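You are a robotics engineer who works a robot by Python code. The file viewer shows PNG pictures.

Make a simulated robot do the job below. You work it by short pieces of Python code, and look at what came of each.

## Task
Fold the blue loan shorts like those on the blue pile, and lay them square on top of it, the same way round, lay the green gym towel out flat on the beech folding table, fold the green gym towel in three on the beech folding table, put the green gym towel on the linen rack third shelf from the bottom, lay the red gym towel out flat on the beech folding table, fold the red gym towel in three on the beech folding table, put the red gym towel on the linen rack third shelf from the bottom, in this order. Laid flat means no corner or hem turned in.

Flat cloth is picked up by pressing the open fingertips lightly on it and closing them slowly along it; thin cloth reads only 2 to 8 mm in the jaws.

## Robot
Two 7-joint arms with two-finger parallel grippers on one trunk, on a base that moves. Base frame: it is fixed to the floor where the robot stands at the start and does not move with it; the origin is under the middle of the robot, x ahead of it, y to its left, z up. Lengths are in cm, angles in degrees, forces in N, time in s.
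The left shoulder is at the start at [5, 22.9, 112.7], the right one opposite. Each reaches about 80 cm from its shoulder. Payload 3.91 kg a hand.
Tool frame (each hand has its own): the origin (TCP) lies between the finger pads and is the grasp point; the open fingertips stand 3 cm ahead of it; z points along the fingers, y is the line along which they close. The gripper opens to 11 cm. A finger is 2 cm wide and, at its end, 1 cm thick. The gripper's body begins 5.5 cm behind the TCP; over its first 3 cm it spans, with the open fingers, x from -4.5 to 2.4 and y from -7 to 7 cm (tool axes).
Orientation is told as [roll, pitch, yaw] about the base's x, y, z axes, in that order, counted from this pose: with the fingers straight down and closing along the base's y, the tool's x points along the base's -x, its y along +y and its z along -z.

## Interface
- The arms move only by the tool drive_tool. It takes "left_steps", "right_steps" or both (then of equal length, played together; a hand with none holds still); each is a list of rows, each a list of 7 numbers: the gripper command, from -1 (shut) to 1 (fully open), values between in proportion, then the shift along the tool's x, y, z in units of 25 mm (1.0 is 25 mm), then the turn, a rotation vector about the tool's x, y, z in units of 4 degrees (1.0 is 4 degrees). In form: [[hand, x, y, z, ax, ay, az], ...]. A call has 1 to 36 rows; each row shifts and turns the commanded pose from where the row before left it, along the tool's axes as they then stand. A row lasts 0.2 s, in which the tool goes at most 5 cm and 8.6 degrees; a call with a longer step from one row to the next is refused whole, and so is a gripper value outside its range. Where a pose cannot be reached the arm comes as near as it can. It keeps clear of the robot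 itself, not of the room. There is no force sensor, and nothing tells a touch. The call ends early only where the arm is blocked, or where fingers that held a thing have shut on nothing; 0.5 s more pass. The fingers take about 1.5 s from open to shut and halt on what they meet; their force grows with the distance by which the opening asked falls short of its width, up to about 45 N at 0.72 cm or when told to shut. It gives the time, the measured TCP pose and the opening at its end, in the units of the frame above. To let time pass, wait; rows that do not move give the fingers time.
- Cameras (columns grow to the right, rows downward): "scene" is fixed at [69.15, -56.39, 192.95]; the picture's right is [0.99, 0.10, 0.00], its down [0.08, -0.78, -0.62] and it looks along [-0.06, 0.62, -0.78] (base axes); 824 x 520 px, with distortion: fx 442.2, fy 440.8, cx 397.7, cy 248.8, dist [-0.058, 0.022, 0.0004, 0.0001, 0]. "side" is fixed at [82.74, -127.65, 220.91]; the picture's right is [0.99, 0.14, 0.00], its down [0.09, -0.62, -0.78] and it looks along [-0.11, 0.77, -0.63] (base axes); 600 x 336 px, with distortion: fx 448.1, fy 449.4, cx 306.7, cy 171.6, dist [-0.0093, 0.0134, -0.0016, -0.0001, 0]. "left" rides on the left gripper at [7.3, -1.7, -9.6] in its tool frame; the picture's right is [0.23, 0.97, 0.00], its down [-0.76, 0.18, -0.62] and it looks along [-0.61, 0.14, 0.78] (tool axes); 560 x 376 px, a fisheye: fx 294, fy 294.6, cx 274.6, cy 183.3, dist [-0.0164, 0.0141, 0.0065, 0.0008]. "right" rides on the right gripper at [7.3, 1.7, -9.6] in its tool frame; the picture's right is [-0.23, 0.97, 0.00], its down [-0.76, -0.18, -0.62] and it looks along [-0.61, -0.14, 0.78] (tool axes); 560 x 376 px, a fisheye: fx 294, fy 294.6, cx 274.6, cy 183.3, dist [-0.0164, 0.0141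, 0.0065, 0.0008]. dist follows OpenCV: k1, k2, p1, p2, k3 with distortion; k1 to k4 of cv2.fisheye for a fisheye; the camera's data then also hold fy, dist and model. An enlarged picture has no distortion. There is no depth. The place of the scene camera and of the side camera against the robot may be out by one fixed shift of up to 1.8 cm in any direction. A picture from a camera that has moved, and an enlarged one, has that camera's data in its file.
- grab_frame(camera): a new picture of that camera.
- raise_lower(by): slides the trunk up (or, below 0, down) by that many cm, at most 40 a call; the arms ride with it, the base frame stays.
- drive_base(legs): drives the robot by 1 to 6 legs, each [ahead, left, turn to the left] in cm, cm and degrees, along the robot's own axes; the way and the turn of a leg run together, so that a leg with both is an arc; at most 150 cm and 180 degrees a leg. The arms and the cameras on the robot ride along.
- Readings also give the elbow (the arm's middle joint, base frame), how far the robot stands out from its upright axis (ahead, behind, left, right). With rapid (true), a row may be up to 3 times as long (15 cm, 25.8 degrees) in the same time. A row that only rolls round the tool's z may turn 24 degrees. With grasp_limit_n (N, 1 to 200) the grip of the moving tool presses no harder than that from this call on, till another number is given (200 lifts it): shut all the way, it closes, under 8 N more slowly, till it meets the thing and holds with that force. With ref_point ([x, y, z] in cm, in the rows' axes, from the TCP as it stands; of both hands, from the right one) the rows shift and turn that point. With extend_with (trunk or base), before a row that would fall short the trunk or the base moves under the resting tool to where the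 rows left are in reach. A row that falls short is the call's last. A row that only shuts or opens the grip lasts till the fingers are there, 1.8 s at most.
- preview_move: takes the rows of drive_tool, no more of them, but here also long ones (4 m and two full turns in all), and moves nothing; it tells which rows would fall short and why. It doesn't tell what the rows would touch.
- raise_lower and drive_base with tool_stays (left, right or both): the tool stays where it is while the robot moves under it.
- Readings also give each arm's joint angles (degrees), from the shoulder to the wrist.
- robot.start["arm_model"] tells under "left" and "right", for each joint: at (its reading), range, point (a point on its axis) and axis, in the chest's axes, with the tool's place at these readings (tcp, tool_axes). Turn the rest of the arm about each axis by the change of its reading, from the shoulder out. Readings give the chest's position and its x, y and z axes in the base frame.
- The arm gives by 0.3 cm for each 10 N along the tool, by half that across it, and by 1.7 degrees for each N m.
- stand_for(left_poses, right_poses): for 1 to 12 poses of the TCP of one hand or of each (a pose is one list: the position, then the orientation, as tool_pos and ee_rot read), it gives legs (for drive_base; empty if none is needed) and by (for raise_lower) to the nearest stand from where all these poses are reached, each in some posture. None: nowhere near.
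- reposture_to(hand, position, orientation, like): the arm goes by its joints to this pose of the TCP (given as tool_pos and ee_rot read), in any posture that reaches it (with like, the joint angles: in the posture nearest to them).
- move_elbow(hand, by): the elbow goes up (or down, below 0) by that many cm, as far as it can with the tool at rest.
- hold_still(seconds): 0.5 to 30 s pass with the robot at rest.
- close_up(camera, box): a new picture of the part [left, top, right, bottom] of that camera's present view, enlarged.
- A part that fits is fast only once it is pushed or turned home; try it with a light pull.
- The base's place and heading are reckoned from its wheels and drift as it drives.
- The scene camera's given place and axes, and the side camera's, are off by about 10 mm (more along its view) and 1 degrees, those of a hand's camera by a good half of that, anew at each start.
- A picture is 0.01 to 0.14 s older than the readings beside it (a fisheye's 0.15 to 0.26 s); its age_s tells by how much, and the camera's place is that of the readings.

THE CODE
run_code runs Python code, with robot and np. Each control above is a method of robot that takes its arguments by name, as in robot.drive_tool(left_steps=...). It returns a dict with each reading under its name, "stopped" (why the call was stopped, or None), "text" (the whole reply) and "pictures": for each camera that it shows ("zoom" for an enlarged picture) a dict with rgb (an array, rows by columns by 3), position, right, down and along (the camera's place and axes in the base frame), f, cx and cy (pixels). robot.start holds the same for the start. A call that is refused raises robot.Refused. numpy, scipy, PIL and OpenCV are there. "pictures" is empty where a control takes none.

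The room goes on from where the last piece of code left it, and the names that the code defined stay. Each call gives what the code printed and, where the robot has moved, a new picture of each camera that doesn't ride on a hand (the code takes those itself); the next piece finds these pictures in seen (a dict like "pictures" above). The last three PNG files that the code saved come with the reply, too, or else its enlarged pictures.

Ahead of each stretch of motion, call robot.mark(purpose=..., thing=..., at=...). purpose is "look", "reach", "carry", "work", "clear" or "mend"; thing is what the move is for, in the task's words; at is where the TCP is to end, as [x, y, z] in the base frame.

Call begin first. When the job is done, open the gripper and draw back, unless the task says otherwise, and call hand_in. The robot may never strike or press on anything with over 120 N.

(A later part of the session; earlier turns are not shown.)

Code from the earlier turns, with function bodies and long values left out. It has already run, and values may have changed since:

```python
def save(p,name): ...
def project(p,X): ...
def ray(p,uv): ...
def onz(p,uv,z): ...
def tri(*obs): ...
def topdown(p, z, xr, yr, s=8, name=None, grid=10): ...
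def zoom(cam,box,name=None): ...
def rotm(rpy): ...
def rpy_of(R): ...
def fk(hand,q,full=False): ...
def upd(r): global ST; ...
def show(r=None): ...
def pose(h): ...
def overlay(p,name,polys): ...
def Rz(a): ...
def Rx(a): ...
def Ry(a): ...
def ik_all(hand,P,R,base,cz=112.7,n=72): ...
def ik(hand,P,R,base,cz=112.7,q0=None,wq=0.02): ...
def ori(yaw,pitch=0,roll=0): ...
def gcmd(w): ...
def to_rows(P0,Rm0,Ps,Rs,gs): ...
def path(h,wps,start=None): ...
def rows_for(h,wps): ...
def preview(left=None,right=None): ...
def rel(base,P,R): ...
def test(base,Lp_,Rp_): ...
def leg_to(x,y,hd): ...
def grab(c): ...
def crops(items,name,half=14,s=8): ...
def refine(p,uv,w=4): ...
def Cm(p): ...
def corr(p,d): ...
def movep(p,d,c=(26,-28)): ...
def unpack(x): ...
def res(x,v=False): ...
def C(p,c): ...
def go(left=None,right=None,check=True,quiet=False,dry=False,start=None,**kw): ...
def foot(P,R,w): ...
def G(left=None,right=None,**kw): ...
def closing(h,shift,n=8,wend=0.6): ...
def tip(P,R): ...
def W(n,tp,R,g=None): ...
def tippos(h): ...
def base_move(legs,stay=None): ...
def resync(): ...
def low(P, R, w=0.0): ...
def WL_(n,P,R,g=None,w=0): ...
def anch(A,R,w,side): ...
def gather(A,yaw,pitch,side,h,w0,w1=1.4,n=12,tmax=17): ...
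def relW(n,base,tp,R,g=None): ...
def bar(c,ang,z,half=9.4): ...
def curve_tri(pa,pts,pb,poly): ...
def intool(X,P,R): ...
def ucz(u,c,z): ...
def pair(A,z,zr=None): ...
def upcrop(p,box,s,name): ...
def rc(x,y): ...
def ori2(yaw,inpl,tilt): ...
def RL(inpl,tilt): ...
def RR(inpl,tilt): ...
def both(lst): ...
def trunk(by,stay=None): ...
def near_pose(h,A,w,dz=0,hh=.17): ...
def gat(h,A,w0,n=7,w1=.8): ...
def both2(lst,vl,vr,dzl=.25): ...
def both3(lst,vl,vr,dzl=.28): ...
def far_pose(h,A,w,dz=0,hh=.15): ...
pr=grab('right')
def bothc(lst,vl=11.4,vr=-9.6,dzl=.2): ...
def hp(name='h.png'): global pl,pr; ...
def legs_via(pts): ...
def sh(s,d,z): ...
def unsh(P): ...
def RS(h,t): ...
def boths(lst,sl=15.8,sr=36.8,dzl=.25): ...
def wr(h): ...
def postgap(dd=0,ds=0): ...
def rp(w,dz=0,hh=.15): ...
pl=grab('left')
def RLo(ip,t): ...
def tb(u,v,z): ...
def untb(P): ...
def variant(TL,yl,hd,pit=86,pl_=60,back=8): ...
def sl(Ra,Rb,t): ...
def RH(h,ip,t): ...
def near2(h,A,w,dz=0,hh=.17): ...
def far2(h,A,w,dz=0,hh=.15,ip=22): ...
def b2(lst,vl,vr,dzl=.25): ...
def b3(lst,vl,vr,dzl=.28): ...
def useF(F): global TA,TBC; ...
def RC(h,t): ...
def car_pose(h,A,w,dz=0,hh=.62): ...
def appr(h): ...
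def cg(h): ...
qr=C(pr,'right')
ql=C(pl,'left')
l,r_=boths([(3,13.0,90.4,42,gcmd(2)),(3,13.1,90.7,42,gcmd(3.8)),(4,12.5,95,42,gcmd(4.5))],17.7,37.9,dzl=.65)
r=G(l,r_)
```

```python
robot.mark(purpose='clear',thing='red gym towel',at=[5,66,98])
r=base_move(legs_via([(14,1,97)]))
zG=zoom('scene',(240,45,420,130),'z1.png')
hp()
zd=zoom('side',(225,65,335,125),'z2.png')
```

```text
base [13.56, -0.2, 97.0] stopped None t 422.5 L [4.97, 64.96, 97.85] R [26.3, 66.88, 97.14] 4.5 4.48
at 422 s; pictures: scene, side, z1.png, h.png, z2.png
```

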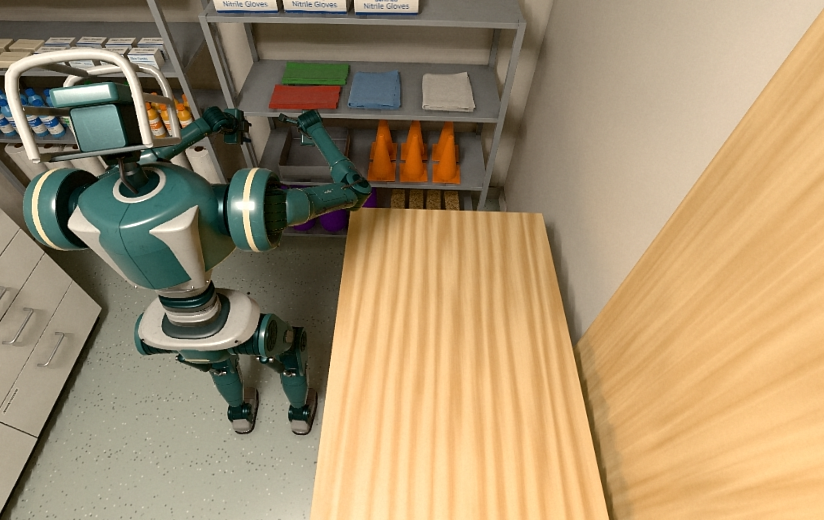

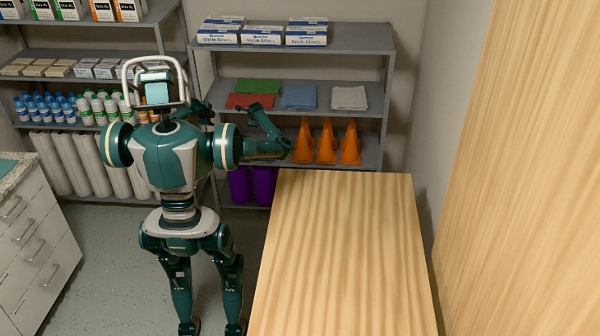

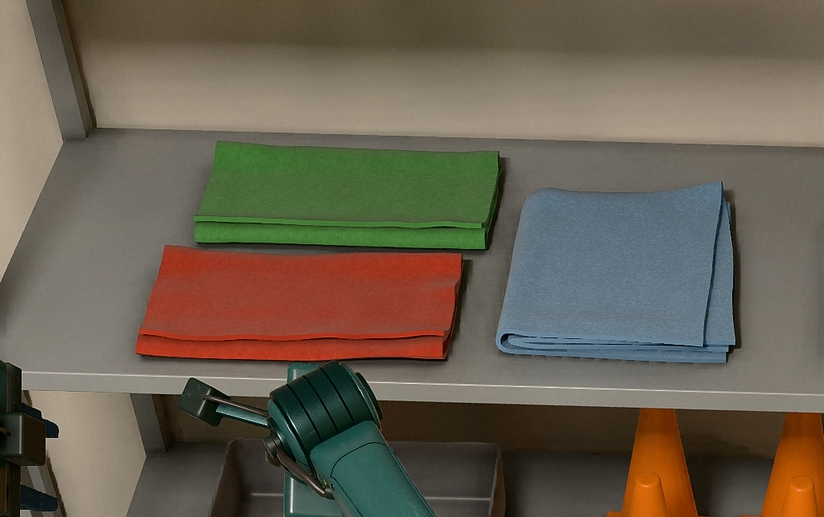

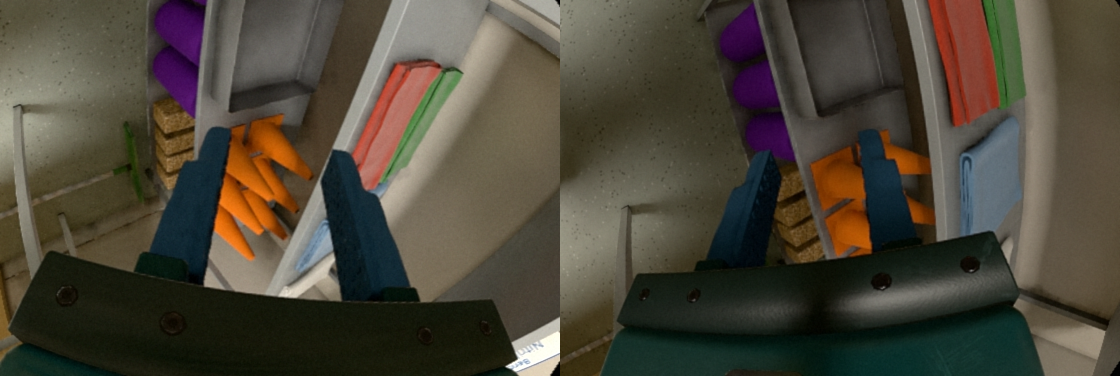

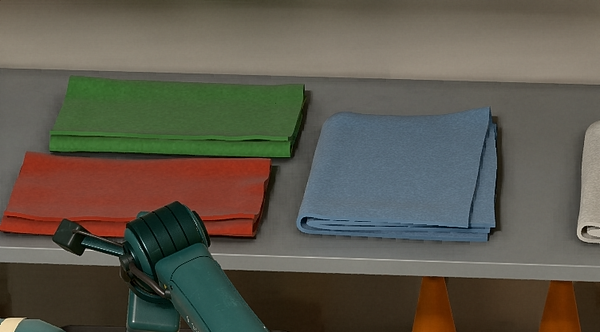

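Request:
hand_in()

```text
Handed in.
```

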